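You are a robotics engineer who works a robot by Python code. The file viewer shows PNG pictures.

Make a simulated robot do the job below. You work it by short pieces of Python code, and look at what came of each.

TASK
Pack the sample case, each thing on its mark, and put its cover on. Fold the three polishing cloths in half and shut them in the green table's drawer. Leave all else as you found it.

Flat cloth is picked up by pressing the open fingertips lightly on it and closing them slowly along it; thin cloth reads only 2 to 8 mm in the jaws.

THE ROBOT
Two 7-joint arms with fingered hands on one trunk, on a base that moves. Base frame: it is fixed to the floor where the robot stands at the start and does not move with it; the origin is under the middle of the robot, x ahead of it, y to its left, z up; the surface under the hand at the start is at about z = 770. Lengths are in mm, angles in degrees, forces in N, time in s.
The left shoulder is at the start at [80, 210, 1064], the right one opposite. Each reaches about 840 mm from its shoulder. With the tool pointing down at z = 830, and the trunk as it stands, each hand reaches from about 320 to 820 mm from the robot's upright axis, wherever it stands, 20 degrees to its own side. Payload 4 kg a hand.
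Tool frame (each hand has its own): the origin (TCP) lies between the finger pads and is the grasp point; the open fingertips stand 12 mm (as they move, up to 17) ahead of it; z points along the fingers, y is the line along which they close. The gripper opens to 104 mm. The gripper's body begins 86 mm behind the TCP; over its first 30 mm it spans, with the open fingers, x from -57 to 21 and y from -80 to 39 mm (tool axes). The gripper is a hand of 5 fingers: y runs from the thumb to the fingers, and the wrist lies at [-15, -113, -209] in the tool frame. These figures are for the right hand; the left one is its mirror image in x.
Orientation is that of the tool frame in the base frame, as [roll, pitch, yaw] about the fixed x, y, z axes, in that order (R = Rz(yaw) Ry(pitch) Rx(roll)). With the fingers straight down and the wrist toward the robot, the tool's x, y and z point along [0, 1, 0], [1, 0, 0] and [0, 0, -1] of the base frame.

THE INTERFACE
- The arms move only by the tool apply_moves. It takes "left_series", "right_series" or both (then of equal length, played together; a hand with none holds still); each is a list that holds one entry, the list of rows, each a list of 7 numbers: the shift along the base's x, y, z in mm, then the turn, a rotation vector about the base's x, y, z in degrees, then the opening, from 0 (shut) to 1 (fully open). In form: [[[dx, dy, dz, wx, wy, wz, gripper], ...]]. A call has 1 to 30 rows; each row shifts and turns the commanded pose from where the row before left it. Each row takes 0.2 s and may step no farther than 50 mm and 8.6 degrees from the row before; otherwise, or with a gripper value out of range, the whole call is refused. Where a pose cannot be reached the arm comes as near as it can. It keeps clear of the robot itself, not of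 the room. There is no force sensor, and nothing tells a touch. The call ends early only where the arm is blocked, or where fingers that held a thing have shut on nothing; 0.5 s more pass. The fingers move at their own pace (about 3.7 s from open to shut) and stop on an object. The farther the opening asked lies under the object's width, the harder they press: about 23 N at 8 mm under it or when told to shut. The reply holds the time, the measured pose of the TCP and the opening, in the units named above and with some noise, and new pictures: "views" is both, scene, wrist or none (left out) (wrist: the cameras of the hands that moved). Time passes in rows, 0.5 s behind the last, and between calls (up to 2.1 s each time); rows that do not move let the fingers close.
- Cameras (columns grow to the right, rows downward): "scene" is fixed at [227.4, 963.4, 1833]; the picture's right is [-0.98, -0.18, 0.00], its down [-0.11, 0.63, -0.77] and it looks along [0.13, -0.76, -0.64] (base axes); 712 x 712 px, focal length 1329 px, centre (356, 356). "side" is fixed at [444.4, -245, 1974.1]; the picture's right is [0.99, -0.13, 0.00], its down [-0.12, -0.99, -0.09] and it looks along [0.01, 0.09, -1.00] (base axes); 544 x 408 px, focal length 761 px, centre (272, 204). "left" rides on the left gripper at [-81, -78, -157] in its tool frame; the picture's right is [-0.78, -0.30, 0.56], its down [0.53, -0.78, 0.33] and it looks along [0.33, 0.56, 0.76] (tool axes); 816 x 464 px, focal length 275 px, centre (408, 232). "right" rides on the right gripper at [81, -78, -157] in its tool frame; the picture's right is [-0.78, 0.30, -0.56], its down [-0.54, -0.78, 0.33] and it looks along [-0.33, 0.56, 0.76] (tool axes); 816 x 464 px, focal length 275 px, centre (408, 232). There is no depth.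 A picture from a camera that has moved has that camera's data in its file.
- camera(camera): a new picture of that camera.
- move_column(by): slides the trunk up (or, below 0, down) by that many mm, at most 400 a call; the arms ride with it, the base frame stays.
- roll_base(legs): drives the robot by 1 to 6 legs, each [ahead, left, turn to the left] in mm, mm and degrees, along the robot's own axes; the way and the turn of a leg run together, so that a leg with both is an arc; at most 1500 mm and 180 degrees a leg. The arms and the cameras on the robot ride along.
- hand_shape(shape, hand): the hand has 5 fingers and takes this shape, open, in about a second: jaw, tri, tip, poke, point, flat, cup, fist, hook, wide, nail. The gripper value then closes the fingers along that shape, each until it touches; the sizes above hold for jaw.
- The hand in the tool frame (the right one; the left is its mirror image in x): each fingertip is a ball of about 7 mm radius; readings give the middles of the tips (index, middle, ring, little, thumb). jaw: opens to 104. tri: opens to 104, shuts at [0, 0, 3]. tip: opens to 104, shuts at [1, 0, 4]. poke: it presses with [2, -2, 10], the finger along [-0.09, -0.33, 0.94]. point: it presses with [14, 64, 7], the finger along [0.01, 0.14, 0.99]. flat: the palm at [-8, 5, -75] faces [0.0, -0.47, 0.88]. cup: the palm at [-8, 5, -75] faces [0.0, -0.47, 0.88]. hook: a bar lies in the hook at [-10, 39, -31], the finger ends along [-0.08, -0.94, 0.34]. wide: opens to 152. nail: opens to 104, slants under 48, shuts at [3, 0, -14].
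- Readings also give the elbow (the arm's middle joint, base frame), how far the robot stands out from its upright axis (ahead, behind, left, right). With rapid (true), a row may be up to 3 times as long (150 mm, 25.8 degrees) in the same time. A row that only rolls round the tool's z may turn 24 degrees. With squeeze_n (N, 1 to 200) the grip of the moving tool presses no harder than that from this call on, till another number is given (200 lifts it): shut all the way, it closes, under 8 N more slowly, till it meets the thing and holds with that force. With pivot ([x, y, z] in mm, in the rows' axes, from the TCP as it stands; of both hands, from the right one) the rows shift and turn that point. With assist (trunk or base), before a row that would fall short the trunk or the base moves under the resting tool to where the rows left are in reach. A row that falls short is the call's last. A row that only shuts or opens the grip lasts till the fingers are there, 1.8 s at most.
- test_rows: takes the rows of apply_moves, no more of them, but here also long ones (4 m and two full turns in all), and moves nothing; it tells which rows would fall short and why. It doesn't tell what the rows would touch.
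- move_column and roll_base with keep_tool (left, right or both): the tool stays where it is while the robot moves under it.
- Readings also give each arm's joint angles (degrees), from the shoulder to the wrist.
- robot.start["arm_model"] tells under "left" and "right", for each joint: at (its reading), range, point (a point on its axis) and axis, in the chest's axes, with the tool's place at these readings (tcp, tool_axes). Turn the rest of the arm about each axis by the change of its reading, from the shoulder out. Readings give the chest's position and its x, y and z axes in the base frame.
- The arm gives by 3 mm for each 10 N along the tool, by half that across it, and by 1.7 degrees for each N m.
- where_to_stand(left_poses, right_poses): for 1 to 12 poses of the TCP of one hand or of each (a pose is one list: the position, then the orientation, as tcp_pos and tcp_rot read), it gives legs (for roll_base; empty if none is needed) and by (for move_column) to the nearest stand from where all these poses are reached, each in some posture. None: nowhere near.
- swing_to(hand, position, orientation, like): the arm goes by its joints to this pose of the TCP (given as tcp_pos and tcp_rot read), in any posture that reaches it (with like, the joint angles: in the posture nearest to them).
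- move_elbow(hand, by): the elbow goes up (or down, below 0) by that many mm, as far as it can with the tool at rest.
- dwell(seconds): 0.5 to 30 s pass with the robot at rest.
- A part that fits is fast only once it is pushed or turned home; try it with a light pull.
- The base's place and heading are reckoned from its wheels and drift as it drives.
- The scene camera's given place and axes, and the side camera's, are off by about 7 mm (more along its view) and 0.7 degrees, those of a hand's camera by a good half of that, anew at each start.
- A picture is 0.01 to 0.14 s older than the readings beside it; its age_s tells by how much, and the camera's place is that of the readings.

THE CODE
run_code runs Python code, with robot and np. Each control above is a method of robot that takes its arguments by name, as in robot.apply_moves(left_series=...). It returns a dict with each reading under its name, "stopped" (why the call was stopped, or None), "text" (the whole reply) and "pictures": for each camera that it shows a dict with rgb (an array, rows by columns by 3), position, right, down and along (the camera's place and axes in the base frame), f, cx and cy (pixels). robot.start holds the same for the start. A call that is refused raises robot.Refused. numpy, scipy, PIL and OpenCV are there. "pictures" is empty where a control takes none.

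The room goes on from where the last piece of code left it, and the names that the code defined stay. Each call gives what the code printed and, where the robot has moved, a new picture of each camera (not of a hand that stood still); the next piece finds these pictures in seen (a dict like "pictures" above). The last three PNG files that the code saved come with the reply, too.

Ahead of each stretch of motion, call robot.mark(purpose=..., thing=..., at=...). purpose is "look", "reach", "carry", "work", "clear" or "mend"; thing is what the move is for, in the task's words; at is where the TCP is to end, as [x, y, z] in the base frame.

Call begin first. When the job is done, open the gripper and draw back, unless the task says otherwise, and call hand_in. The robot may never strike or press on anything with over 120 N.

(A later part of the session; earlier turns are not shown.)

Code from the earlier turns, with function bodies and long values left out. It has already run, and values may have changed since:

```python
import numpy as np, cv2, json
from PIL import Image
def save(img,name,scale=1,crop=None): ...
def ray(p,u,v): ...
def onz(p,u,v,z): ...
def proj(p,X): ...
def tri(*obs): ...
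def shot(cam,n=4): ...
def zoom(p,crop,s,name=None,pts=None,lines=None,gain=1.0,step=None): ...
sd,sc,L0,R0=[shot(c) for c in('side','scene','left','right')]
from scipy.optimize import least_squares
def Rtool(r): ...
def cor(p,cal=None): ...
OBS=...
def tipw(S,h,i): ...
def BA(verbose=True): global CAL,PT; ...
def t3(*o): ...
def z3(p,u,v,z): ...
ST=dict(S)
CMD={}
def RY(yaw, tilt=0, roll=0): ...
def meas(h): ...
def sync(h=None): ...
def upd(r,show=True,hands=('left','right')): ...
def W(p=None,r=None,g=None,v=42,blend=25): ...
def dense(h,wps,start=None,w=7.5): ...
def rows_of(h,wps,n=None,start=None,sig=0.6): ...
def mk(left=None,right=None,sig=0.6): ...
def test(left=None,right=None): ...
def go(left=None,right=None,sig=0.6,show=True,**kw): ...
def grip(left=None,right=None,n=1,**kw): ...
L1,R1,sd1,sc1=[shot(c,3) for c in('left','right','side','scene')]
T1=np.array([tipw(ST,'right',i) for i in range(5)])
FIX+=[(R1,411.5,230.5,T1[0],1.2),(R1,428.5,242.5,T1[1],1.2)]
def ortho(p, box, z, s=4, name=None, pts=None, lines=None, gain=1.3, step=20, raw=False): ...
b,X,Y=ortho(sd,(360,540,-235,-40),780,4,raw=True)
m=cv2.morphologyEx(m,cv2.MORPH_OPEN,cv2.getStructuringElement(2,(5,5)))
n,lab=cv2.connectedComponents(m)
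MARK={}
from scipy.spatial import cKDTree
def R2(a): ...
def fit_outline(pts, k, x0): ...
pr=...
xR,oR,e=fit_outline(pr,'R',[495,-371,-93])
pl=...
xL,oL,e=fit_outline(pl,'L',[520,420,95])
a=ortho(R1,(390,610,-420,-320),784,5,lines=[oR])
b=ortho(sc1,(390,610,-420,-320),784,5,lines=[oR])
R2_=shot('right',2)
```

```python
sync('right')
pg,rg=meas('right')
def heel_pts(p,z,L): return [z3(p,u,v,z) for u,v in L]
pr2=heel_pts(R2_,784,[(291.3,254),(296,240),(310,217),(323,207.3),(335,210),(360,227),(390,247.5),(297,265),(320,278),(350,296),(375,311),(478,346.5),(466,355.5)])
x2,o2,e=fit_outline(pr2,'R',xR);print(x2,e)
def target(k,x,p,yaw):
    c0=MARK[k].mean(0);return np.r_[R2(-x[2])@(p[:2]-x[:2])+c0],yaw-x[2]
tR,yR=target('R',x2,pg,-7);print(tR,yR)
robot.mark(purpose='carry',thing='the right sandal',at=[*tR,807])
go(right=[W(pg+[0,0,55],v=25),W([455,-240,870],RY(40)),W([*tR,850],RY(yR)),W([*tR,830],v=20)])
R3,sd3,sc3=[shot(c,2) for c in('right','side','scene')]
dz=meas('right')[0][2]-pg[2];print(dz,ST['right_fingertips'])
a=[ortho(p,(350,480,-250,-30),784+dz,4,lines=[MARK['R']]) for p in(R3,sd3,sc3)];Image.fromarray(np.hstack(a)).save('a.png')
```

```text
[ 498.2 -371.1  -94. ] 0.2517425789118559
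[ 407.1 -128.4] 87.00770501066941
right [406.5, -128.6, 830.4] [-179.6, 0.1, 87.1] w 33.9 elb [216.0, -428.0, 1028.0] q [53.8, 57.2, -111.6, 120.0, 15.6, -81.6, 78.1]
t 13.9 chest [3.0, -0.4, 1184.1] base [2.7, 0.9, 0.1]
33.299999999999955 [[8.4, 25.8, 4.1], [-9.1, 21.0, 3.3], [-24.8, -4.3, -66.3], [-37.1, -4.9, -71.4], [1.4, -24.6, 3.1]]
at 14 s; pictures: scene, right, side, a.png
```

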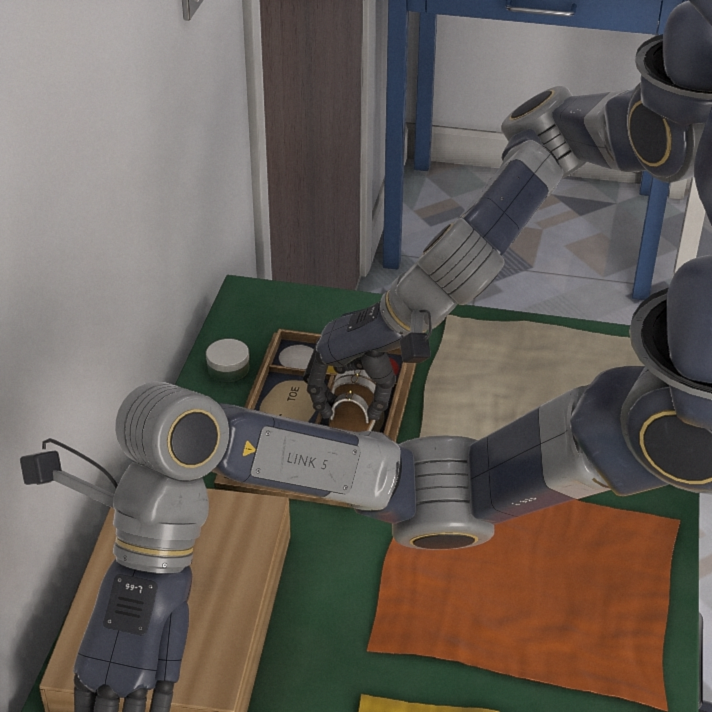

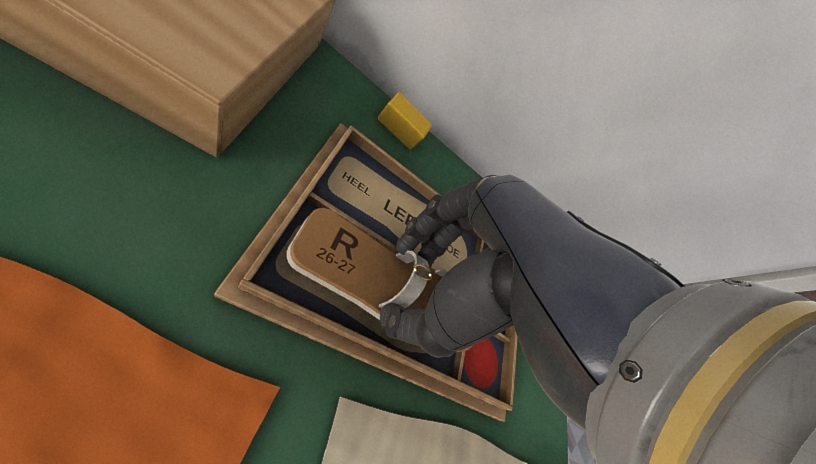

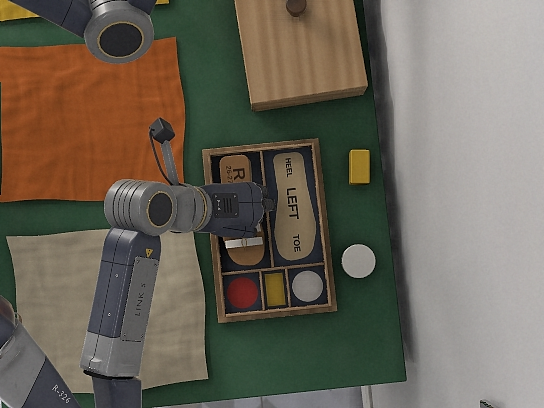

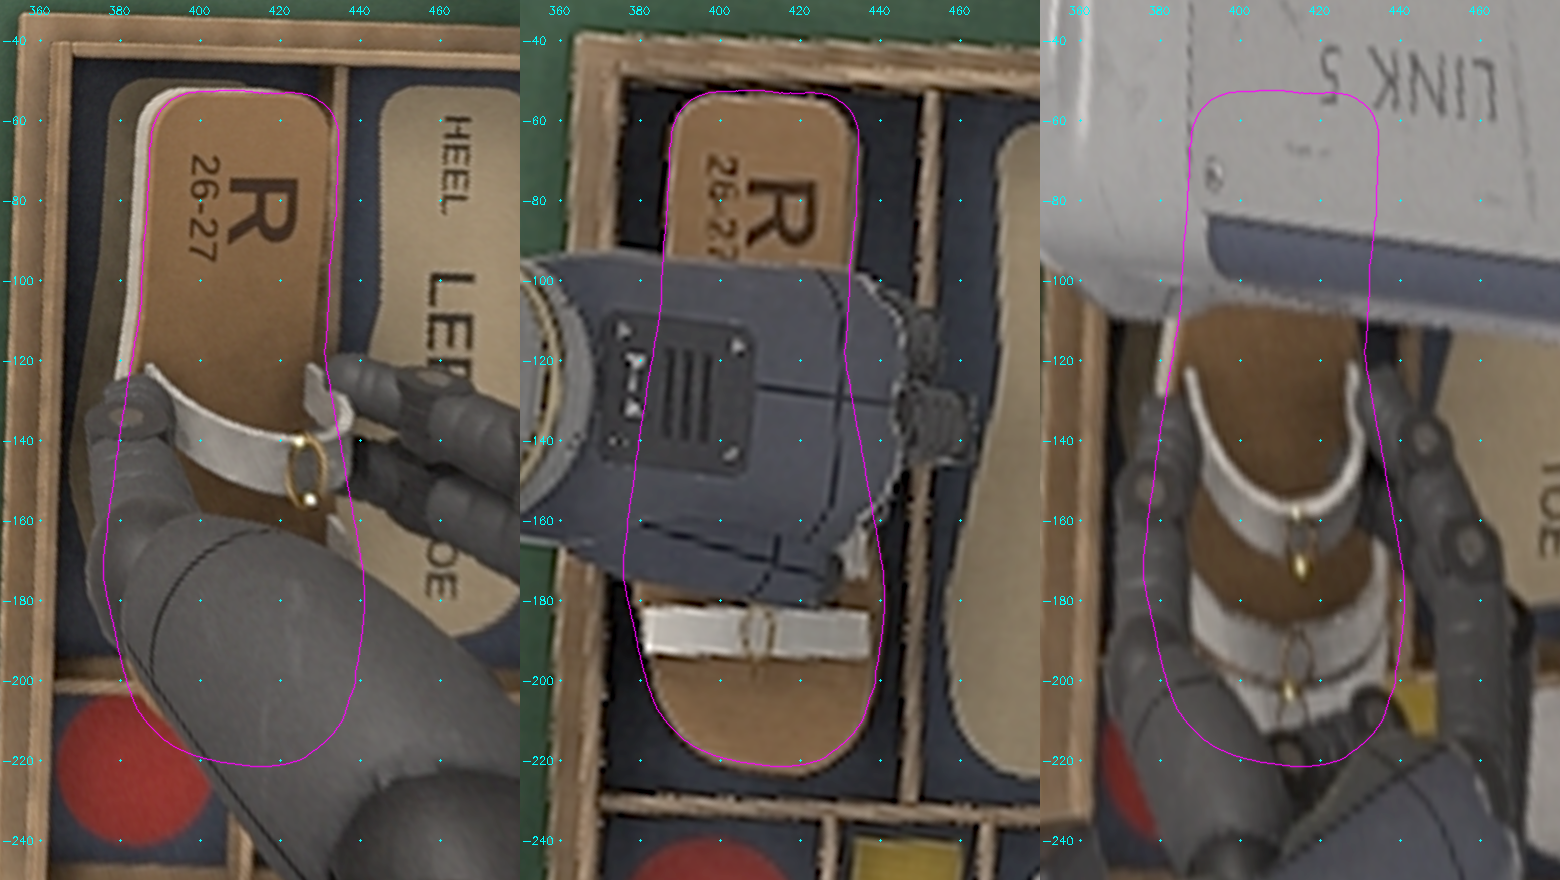

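```python
go(right=[W([*(tR+[0.5,0.5]),806.5],v=10)])
robot.mark(purpose='clear',thing='the right sandal',at=[*tR,860])
grip(right=54)
print('start knuckle',z3(sd,402.5,43,955))
robot.mark(purpose='reach',thing='the yellow sponge',at=[601,-93.6,795])
go(right=[W([*tR,865],v=30),W([560,-100,870],RY(82,12),44),W([598,-93.3,835],v=30)])
R4,sd4,sc4=[shot(c,2) for c in('right','side','scene')]
print(ST['right_fingertips'])
a=[ortho(p,(560,670,-150,-40),800,5) for p in(R4,sd,sc4)];Image.fromarray(np.hstack(a)).save('a.png')
ortho(sd4,(340,700,-320,-20),794,3,'b.png',lines=MARK.values())
```

```text
right [407.6, -128.2, 807.3] [-179.6, 0.1, 87.0] w 34.3 elb [210.0, -426.0, 1021.0] q [54.7, 55.3, -115.1, 117.0, 12.1, -78.4, 79.0]
t 15.2 chest [3.0, -0.4, 1184.2] base [2.7, 0.9, 0.1]
right [407.3, -127.6, 806.8] [-179.6, 0.2, 87.0] w 54.6 elb [211.0, -425.0, 1020.0] q [54.6, 55.2, -115.1, 116.9, 12.1, -78.4, 79.1]
t 16.7 chest [3.0, -0.4, 1184.1] base [2.7, 0.9, 0.1]
[[8.5, 35.1, 4.2], [-9.0, 34.1, 3.5], [-25.0, -6.5, -56.5], [-36.6, -6.5, -63.4], [-1.3, -35.0, 3.3]]
start knuckle [663.3  46.6 955. ]
right [597.6, -93.3, 835.0] [168.3, 0.2, 82.0] w 44.5 elb [300.0, -351.0, 1036.0] q [28.3, 60.2, -93.1, 84.9, 12.7, -69.4, 78.3]
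t 19.3 chest [3.5, -0.1, 1183.7] base [2.7, 0.9, 0.1]
[[9.2, 28.9, 4.2], [-8.5, 28.9, 3.5], [-24.9, -6.6, -55.4], [-36.8, -7.5, -62.5], [0.1, -29.9, 3.4]]
at 19 s; pictures: scene, right, side, a.png, b.png
```

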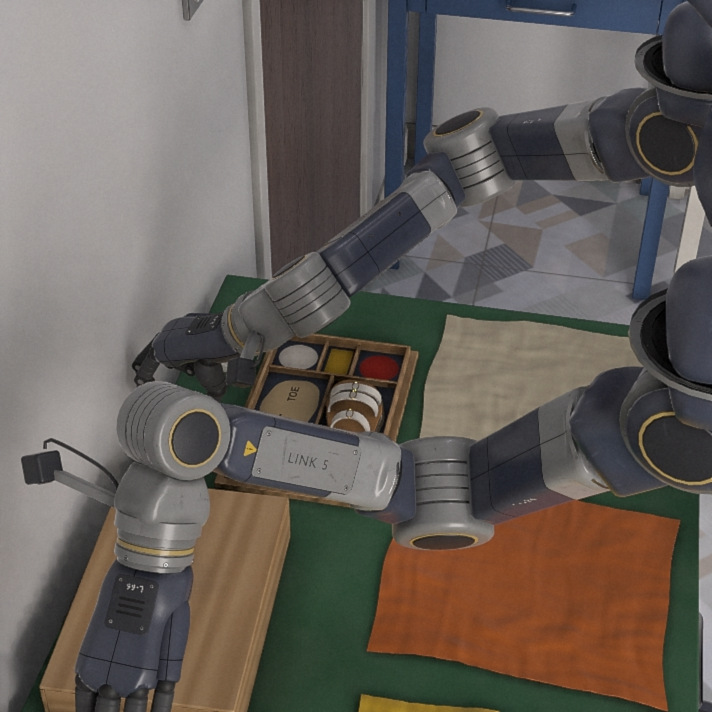

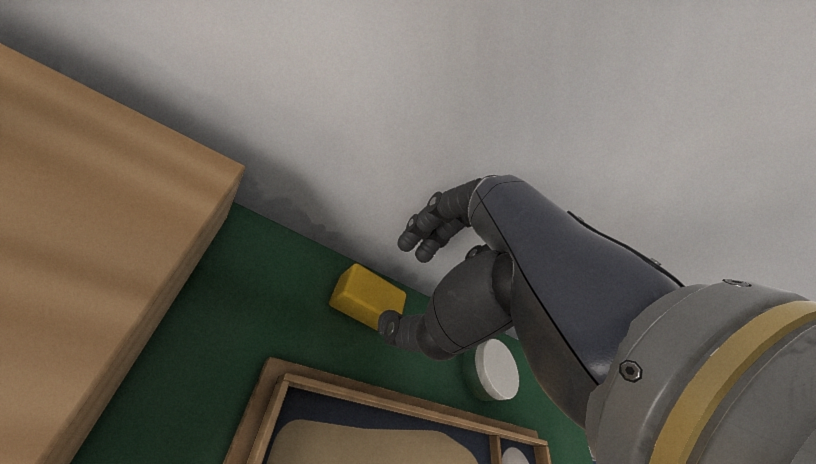

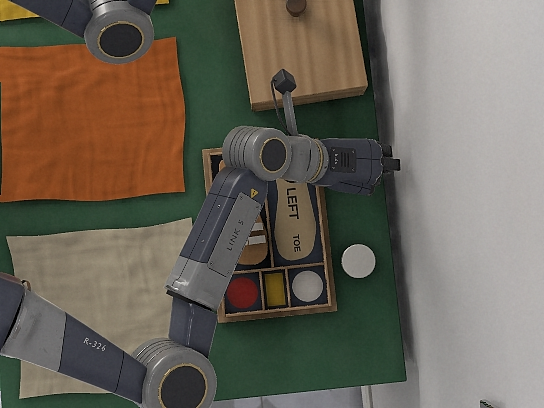

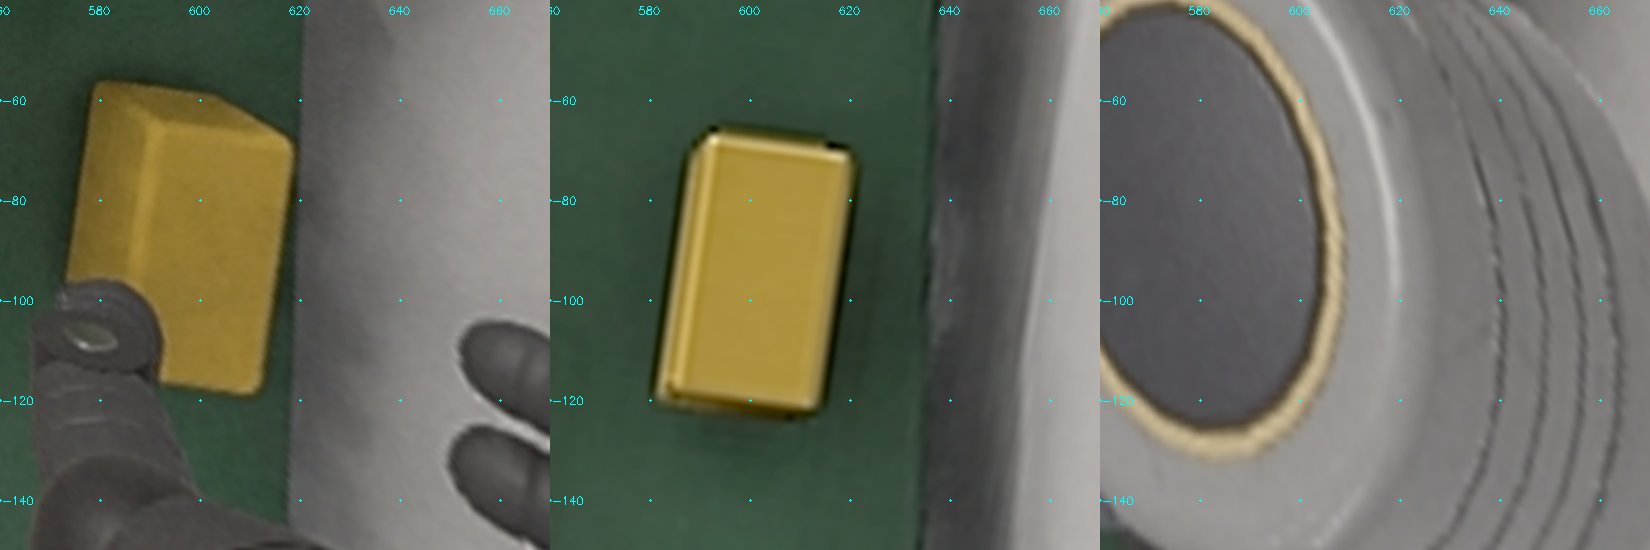

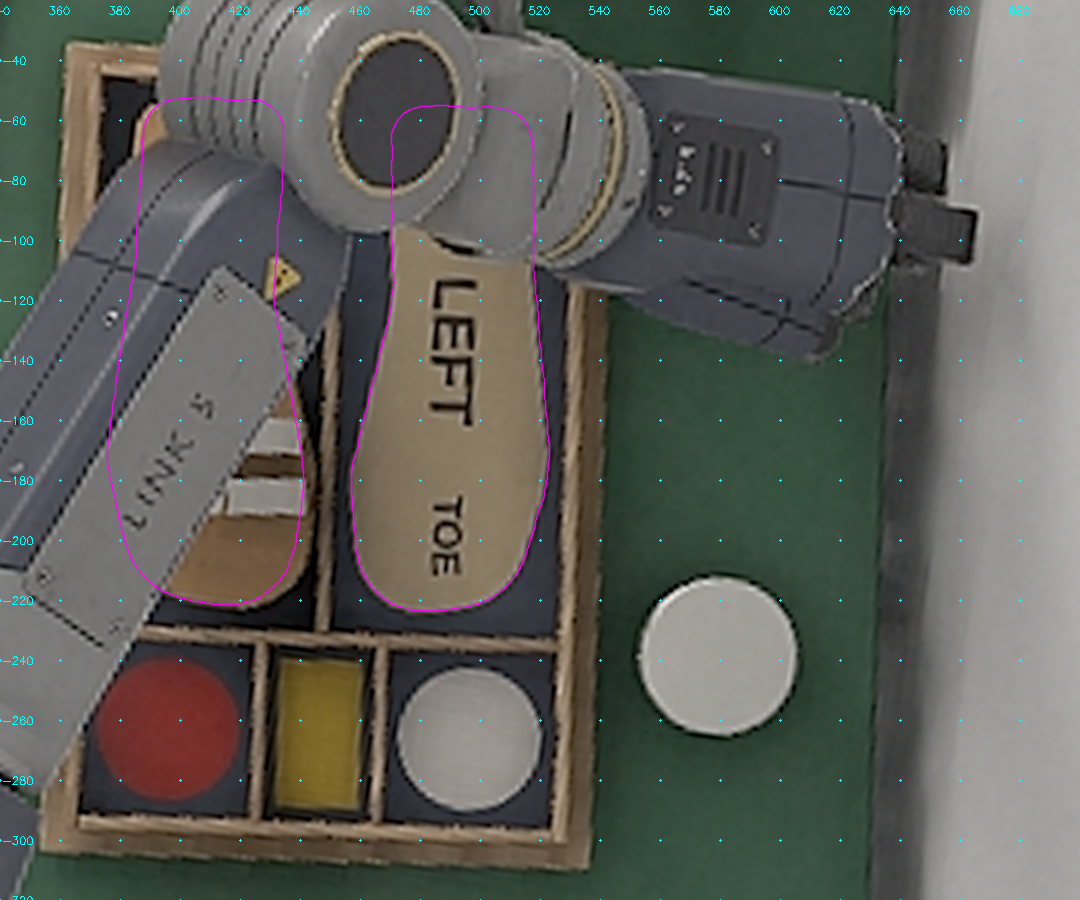

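```python
go(right=[W([600.3,-92.8,812],None,42,v=20),W([600.5,-92.8,794.3],v=12)])
grip(right=10,squeeze_n=6)
pg,rg=meas('right')
robot.mark(purpose='carry',thing='the yellow sponge',at=[445.3,-264.9,805])
go(right=[W(pg+[-3,0,50],v=25),W([445.3,-264.9,850],RY(88,12)),W([445.3,-264.9,828],v=20)])
R5,sd5,sc5=[shot(c,2) for c in('right','side','scene')]
dz=meas('right')[0][2]-pg[2];print(dz,ST['right_fingertips'])
def rect(c,w,l,a): return (np.array([[-w,-l],[w,-l],[w,l],[-w,l]])/2)@R2(a).T+c
sp=rect([445.9,-264.9],30,53,-2)
a=[ortho(p,(390,500,-320,-210),800+dz,5,lines=[sp]) for p in(R5,sc5)];b=[ortho(p,(390,500,-320,-210),780,5,lines=[sp]) for p in(R5,sc5)];Image.fromarray(np.vstack([np.hstack(a),np.hstack(b)])).save('a.png')
```

```text
right [600.2, -92.6, 794.3] [168.3, 0.2, 82.0] w 42.9 elb [295.0, -343.0, 1021.0] q [27.3, 56.7, -95.5, 79.4, 8.6, -64.4, 81.0]
t 20.7 chest [3.5, -0.0, 1184.0] base [2.7, 0.9, 0.1]
right [600.1, -92.7, 794.2] [168.3, 0.2, 82.0] w 27.3 elb [295.0, -343.0, 1021.0] q [27.3, 56.8, -95.6, 79.4, 8.6, -64.5, 81.0]
t 21.8 chest [3.6, -0.1, 1184.0] base [2.7, 0.9, 0.1]
[[8.7, 21.5, 4.9], [-7.8, 21.0, 3.7], [-25.2, -6.6, -59.0], [-36.1, -7.7, -66.4], [-0.1, -20.7, 3.0]]
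right [444.7, -265.7, 827.7] [168.3, 0.1, 87.8] w 27.3 elb [88.0, -489.0, 1072.0] q [84.9, 66.1, -121.7, 117.3, 6.6, -48.4, 69.5]
t 24.4 chest [2.7, -0.9, 1183.3] base [2.7, 0.9, 0.1]
33.5 [[9.1, 20.6, 3.3], [-7.8, 21.0, 3.7], [-24.9, -5.8, -64.8], [-36.0, -4.6, -70.8], [-0.1, -20.7, 3.0]]
at 24 s; pictures: scene, right, side, a.png
```

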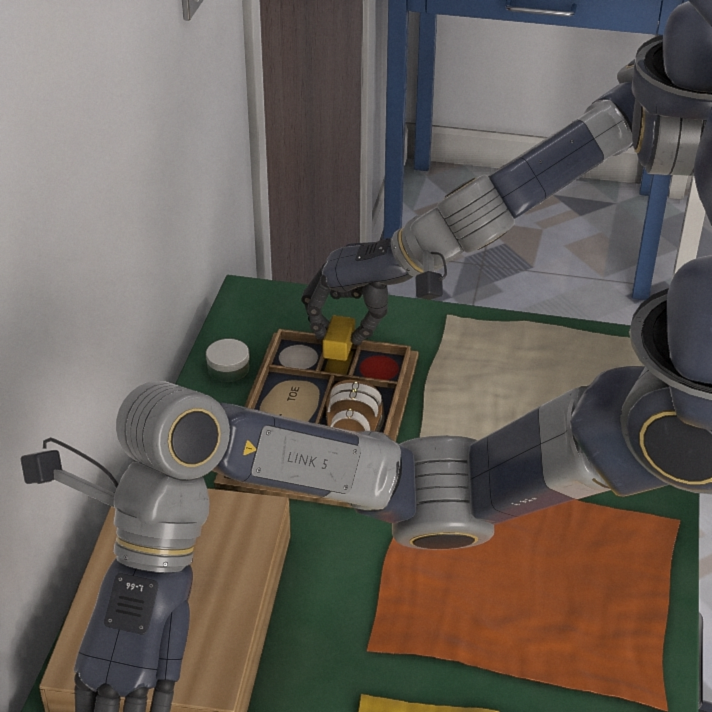

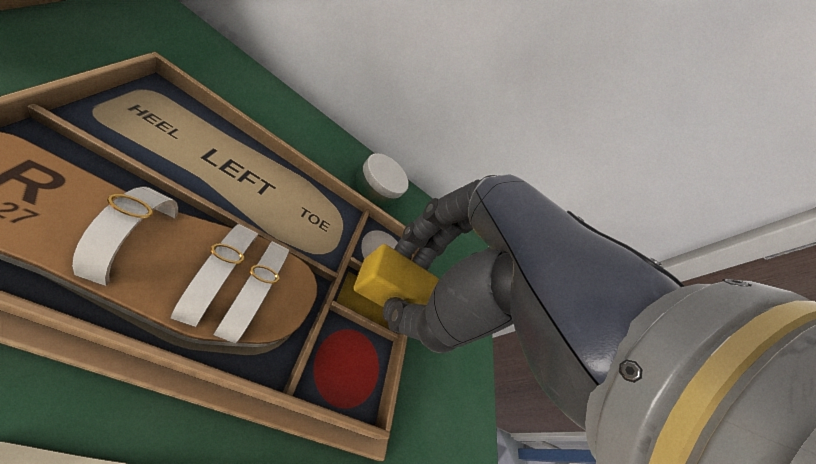

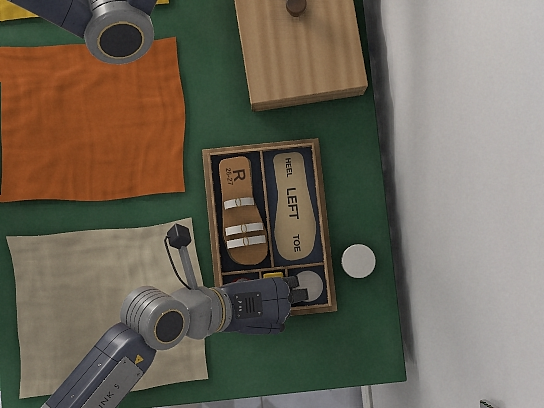

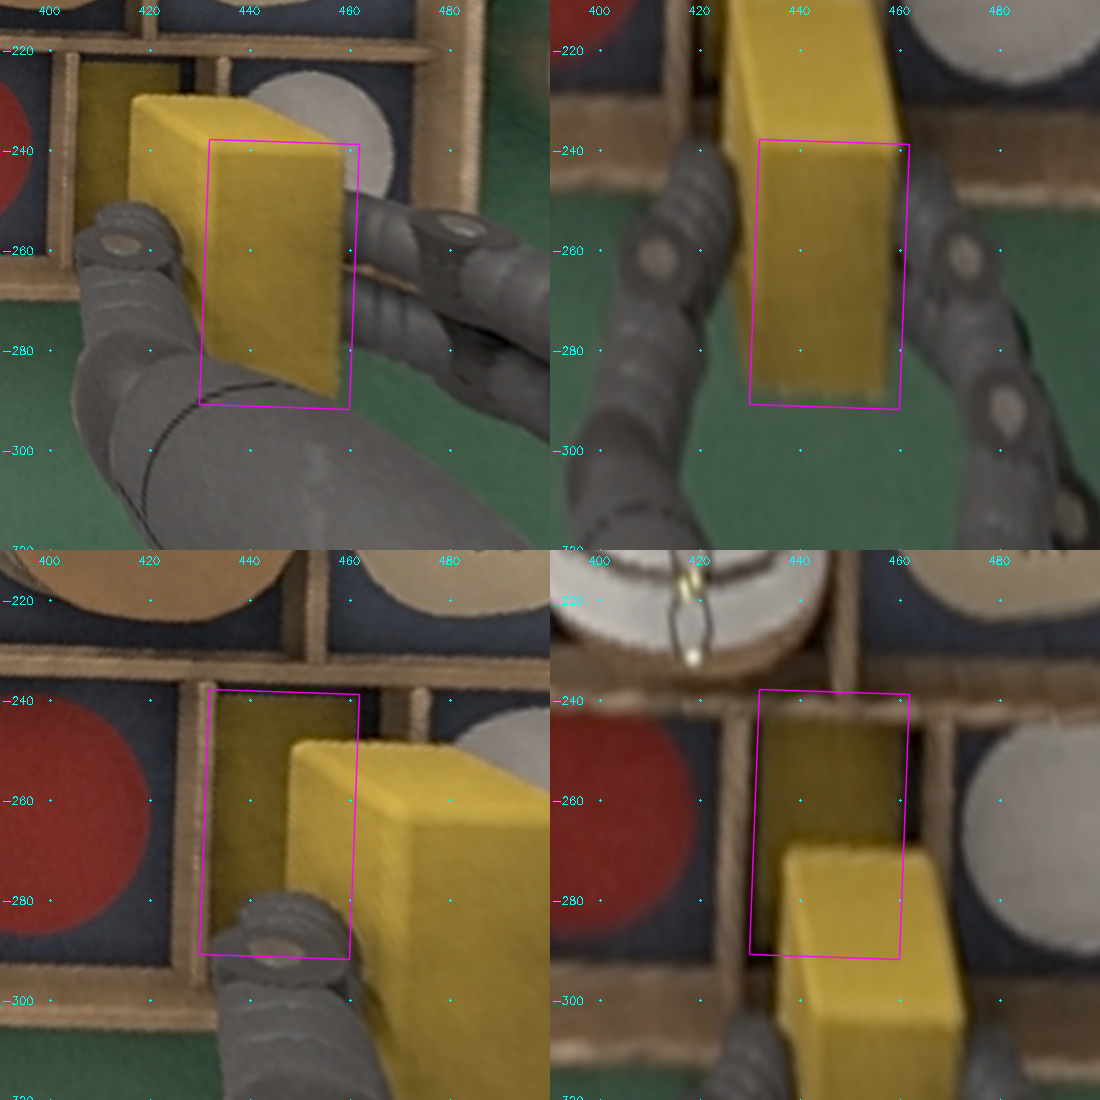

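```python
go(right=[W([446.3,-264.7,804.8],v=10)])
robot.mark(purpose='clear',thing='the yellow sponge',at=[446,-265,850])
grip(right=42)
robot.mark(purpose='reach',thing='the white tin',at=[578,-238,796])
go(right=[W([446,-265,852],v=30),W([560,-240,858],RY(110),68),W([577.5,-237.8,835],v=30)])
R6,sd6,sc6=[shot(c,2) for c in('right','side','scene')]
def circ(c,r): t=np.linspace(0,2*np.pi,60);return np.c_[c[0]+r*np.cos(t),c[1]+r*np.sin(t)]
a=[ortho(p,(530,630,-290,-190),799,5,lines=[circ([578.3,-238],26)]) for p in(R6,sd,sc1)];Image.fromarray(np.hstack(a)).save('a.png')
```

```text
right [445.7, -264.9, 805.2] [168.3, 0.1, 87.7] w 27.3 elb [86.0, -483.0, 1059.0] q [85.2, 63.0, -124.4, 113.7, 2.2, -46.3, 70.8]
t 25.9 chest [2.6, -0.8, 1185.2] base [2.7, 0.9, 0.1]
right [445.7, -264.9, 804.9] [168.3, 0.1, 87.8] w 41.0 elb [86.0, -483.0, 1059.0] q [85.2, 62.9, -124.4, 113.7, 2.1, -46.3, 70.7]
t 27.4 chest [2.6, -0.8, 1185.1] base [2.7, 0.9, 0.1]
[[9.6, 27.8, 4.2], [-7.8, 27.8, 4.0], [-24.8, -7.3, -57.5], [-37.1, -7.2, -63.9], [0.4, -28.3, 3.2]]
right [577.8, -238.2, 835.2] [-179.8, 0.3, 109.8] w 67.5 elb [268.0, -444.0, 1201.0] q [48.0, 91.3, -121.1, 82.7, 76.4, -24.5, 28.0]
t 29.4 chest [3.5, -0.9, 1183.8] base [2.7, 0.9, 0.1]
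at 29 s; pictures: scene, right, side, a.png
```

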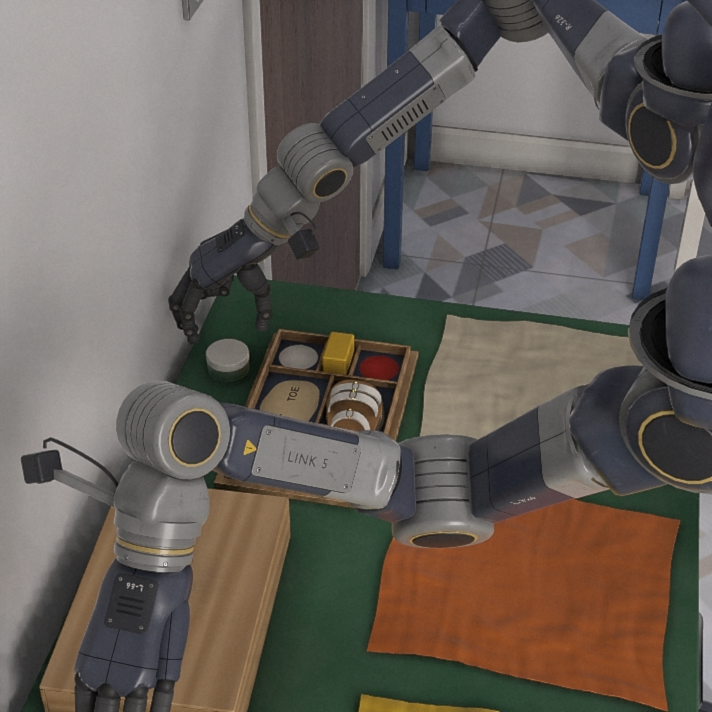

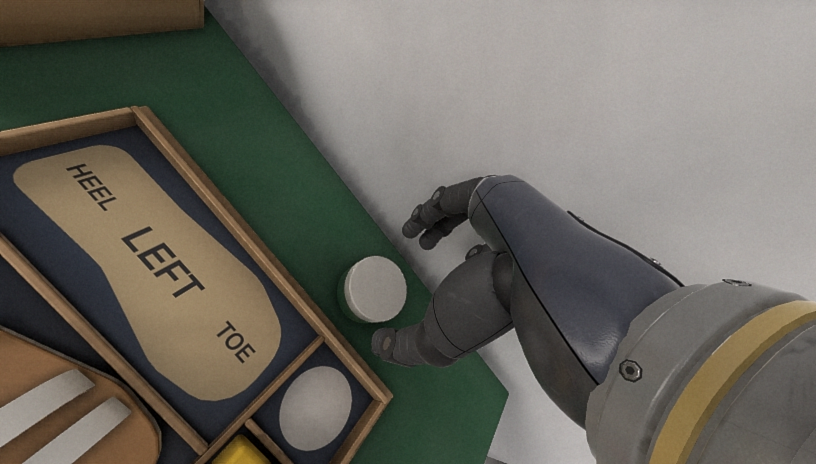

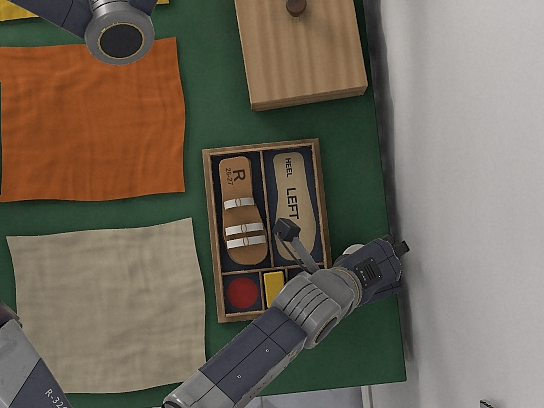

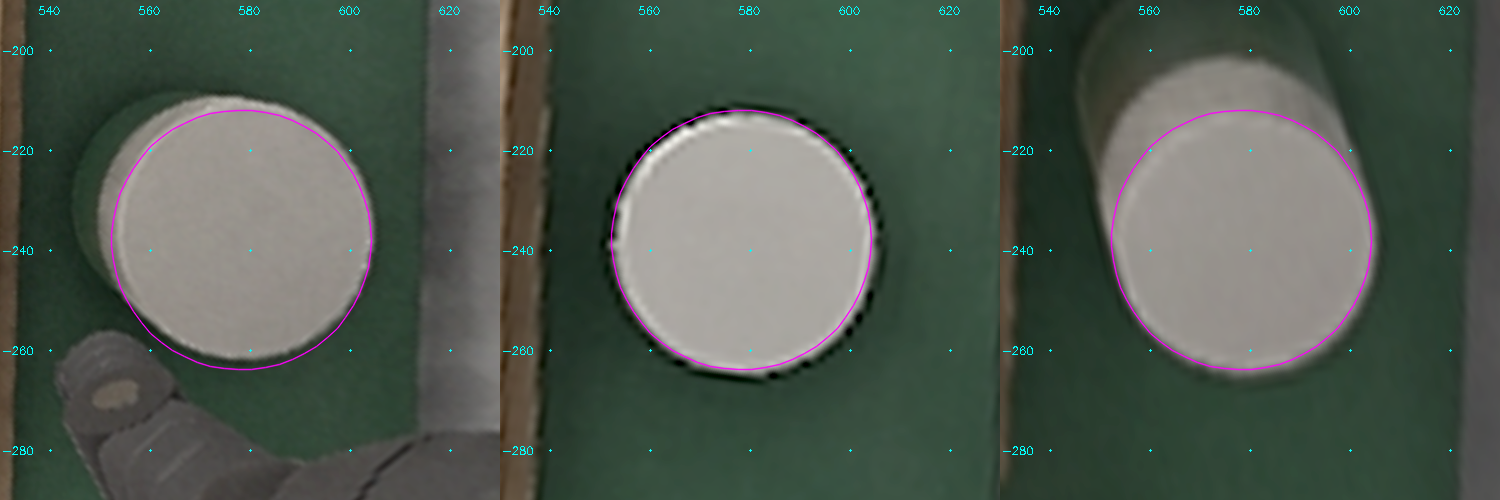

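```python
go(right=[W([578,-237.4,812],None,64,v=20),W([578,-237.4,796],v=12)])
grip(right=30,squeeze_n=9)
pg,rg=meas('right')
robot.mark(purpose='carry',thing='the white tin',at=[496.7,-266.2,806])
go(right=[W(pg+[-4,0,42],v=25),W([497,-266,845],RY(158)),W([497,-266,827],v=20)])
R7,sd7,sc7=[shot(c,2) for c in('right','side','scene')]
dz=meas('right')[0][2]-pg[2];print(dz,ST['right_fingertips'])
sp=circ([496.7,-265.9],26)
a=[ortho(p,(440,550,-320,-210),799+dz,5,lines=[sp]) for p in(R7,sd7,sc7)];b=[ortho(p,(440,550,-320,-210),780,5,lines=[sp]) for p in(R7,sd7,sc7)];Image.fromarray(np.vstack([np.hstack(a),np.hstack(b)])).save('a.png')
```

```text
right [577.6, -237.6, 795.7] [-179.8, 0.3, 109.7] w 64.4 elb [274.0, -440.0, 1174.0] q [46.6, 86.0, -123.4, 78.9, 70.5, -21.7, 30.9]
t 30.6 chest [3.5, -0.8, 1183.3] base [2.7, 0.9, 0.1]
right [577.8, -237.6, 795.9] [-179.8, 0.3, 109.7] w 44.1 elb [274.0, -440.0, 1174.0] q [46.6, 86.1, -123.4, 78.9, 70.5, -21.7, 30.9]
t 31.9 chest [3.6, -0.7, 1183.3] base [2.7, 0.9, 0.1]
[[8.7, 28.9, 3.7], [-9.0, 29.3, 4.9], [-25.3, -7.4, -61.1], [-35.8, -6.8, -66.4], [0.2, -31.2, 2.6]]
right [497.0, -266.8, 826.9] [-179.9, 0.2, 157.9] w 43.3 elb [195.0, -481.0, 1121.0] q [63.2, 77.0, -104.4, 77.3, 115.2, -53.3, -67.2]
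t 34.6 chest [3.3, -1.0, 1183.3] base [2.7, 0.9, 0.1]
31.0 [[8.7, 28.9, 3.7], [-9.0, 29.3, 4.9], [-24.9, -4.9, -64.7], [-36.4, -6.0, -70.7], [0.2, -31.2, 2.6]]
at 35 s; pictures: scene, right, side, a.png
```

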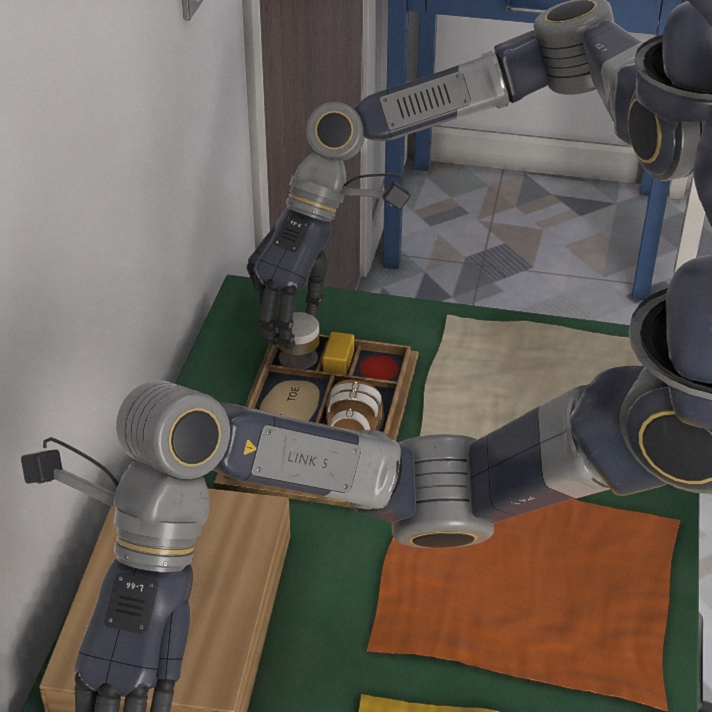

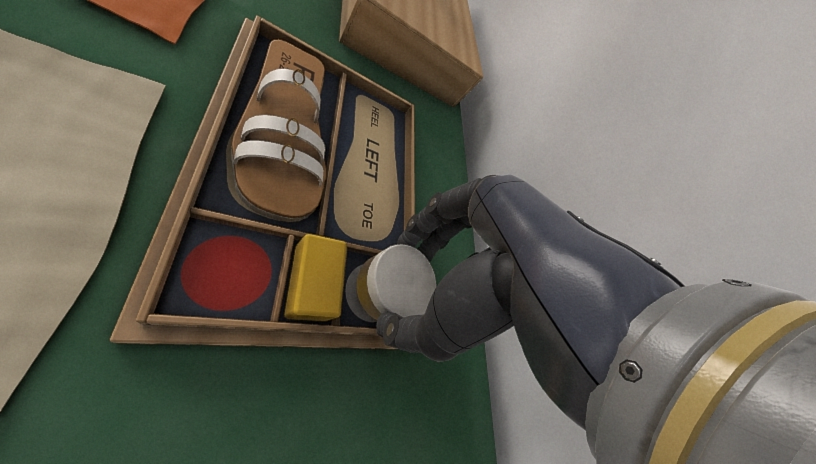

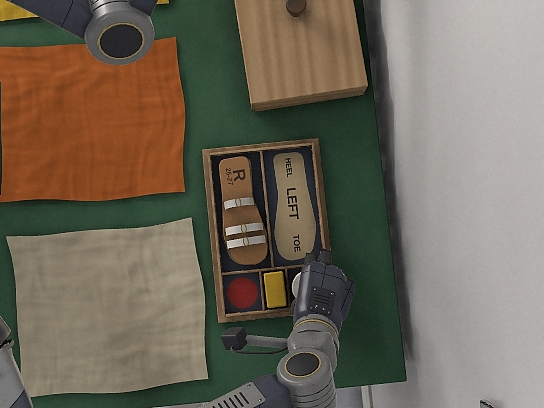

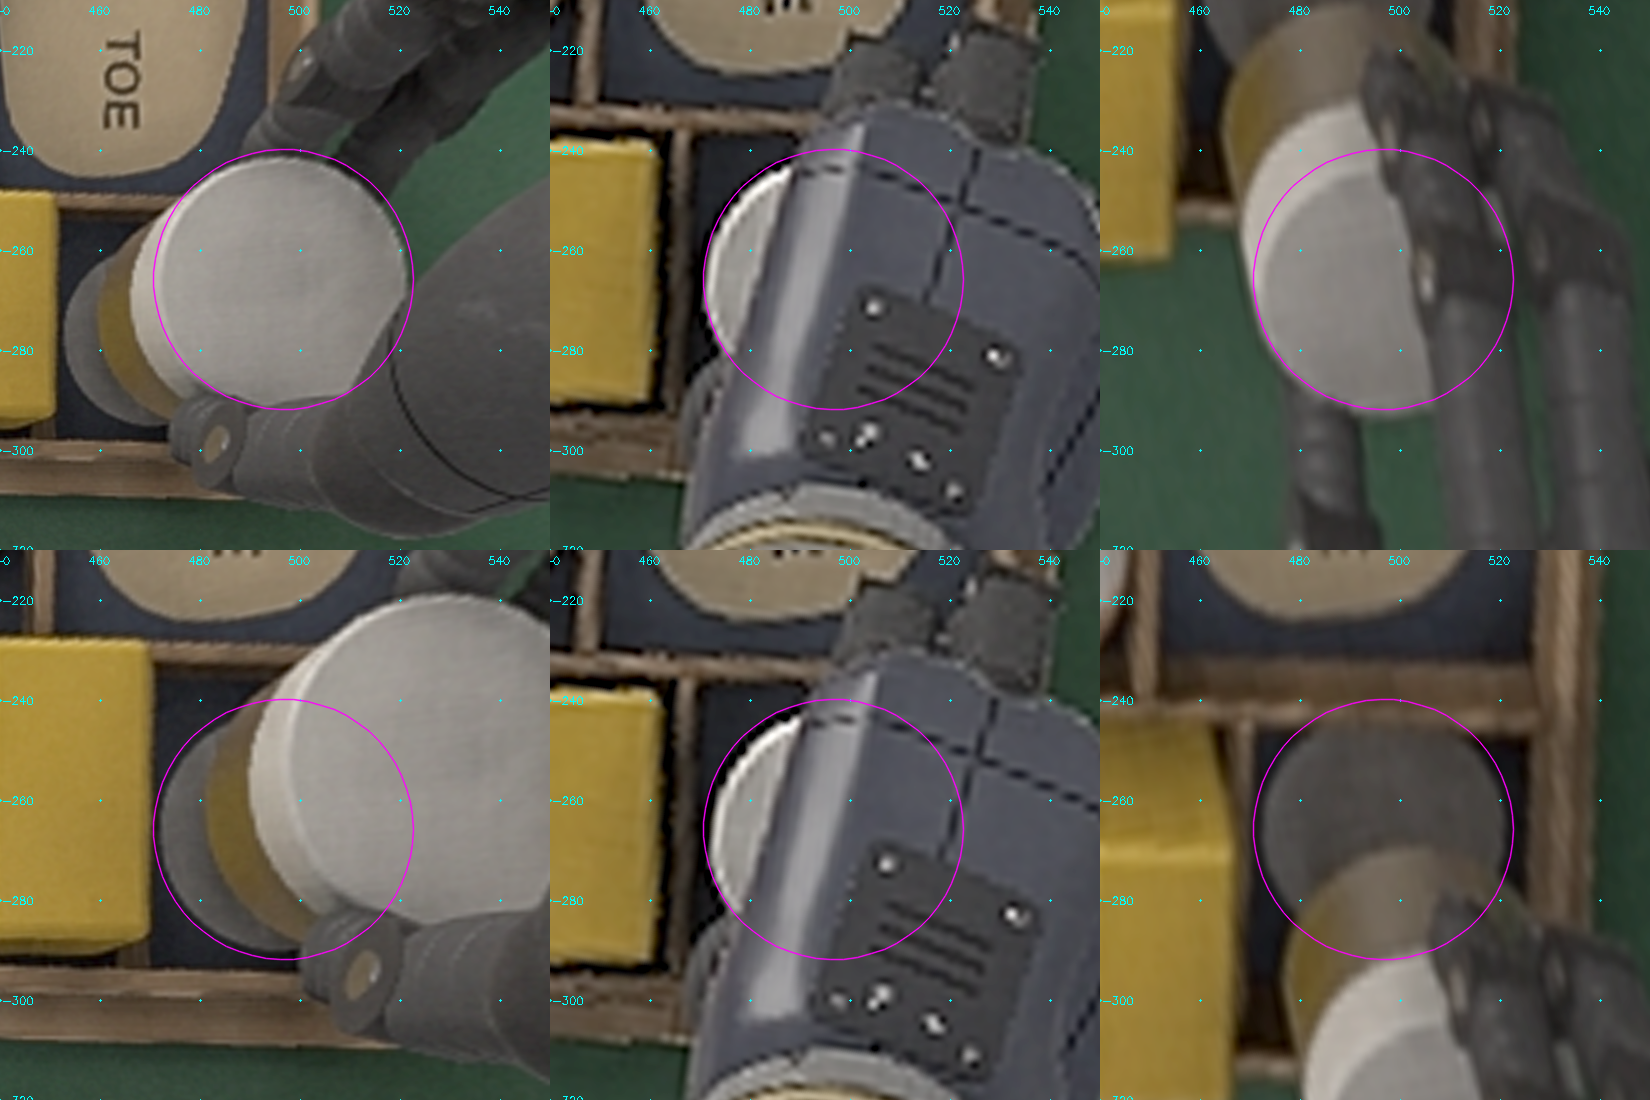

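```python
go(right=[W([497.3,-265.7,806.3],v=10)])
robot.mark(purpose='clear',thing='the white tin',at=[497,-266,850])
grip(right=62)
upd(robot.hand_shape(shape='tri',hand='left'),False);sync('left');CMD['left'][2]=1
robot.mark(purpose='reach',thing='the left sandal',at=[514.8,408,796])
go(right=[W([497,-266,855],v=30),W([420,-440,910],RY(140))],left=[W([514.8,408,870],RY(182.5),66),W([514.8,408,842],v=20)])
L2,R8,sd8,sc8=[shot(c,2) for c in('left','right','side','scene')]
print(ST['left_fingertips'])
a=[ortho(p,(420,640,360,460),784,5,lines=[oL]) for p in(L1,L2)];Image.fromarray(np.vstack(a)).save('a.png')
zoom(L2,(330,160,630,420),4,'b.png',gain=1.3,pts=proj(cor(L2),[tipw(ST,'left',i) for i in(0,1,4)]))
```

```text
right [496.8, -266.0, 805.9] [-179.9, 0.1, 157.9] w 43.3 elb [196.0, -476.0, 1107.0] q [62.6, 74.2, -105.1, 75.3, 113.8, -52.4, -68.8]
t 35.6 chest [3.3, -1.0, 1183.3] base [2.7, 0.9, 0.1]
right [496.9, -266.0, 806.4] [-179.9, 0.2, 157.9] w 62.4 elb [196.0, -476.0, 1107.0] q [62.6, 74.2, -105.1, 75.3, 113.8, -52.4, -68.8]
t 37.1 chest [3.2, -0.9, 1183.3] base [2.7, 0.9, 0.1]
[[8.5, 37.4, 3.9], [-9.2, 38.5, 3.9], [-24.8, -7.4, -57.7], [-37.5, -7.8, -65.1], [0.0, -39.1, 2.6]]
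left [514.3, 407.9, 841.3] [180.0, 0.0, -177.8] w 67.5 elb [261.0, 142.0, 954.0] q [-16.2, 42.6, 46.3, 75.5, -62.5, -86.5, 58.3]
right [419.6, -440.6, 910.1] [179.8, 0.0, 139.7] w 62.4 elb [59.0, -509.0, 1168.0] q [90.3, 86.2, -98.7, 80.8, 122.6, -63.9, -69.8]
t 40.2 chest [2.7, -1.3, 1184.6] base [2.7, 0.9, 0.1]
[[-9.2, 39.3, 3.4], [8.9, 40.0, 3.9], [25.0, -7.1, -55.9], [36.3, -8.2, -61.2], [0.3, -41.0, 2.4]]
at 40 s; pictures: scene, right, left, side, a.png, b.png
```

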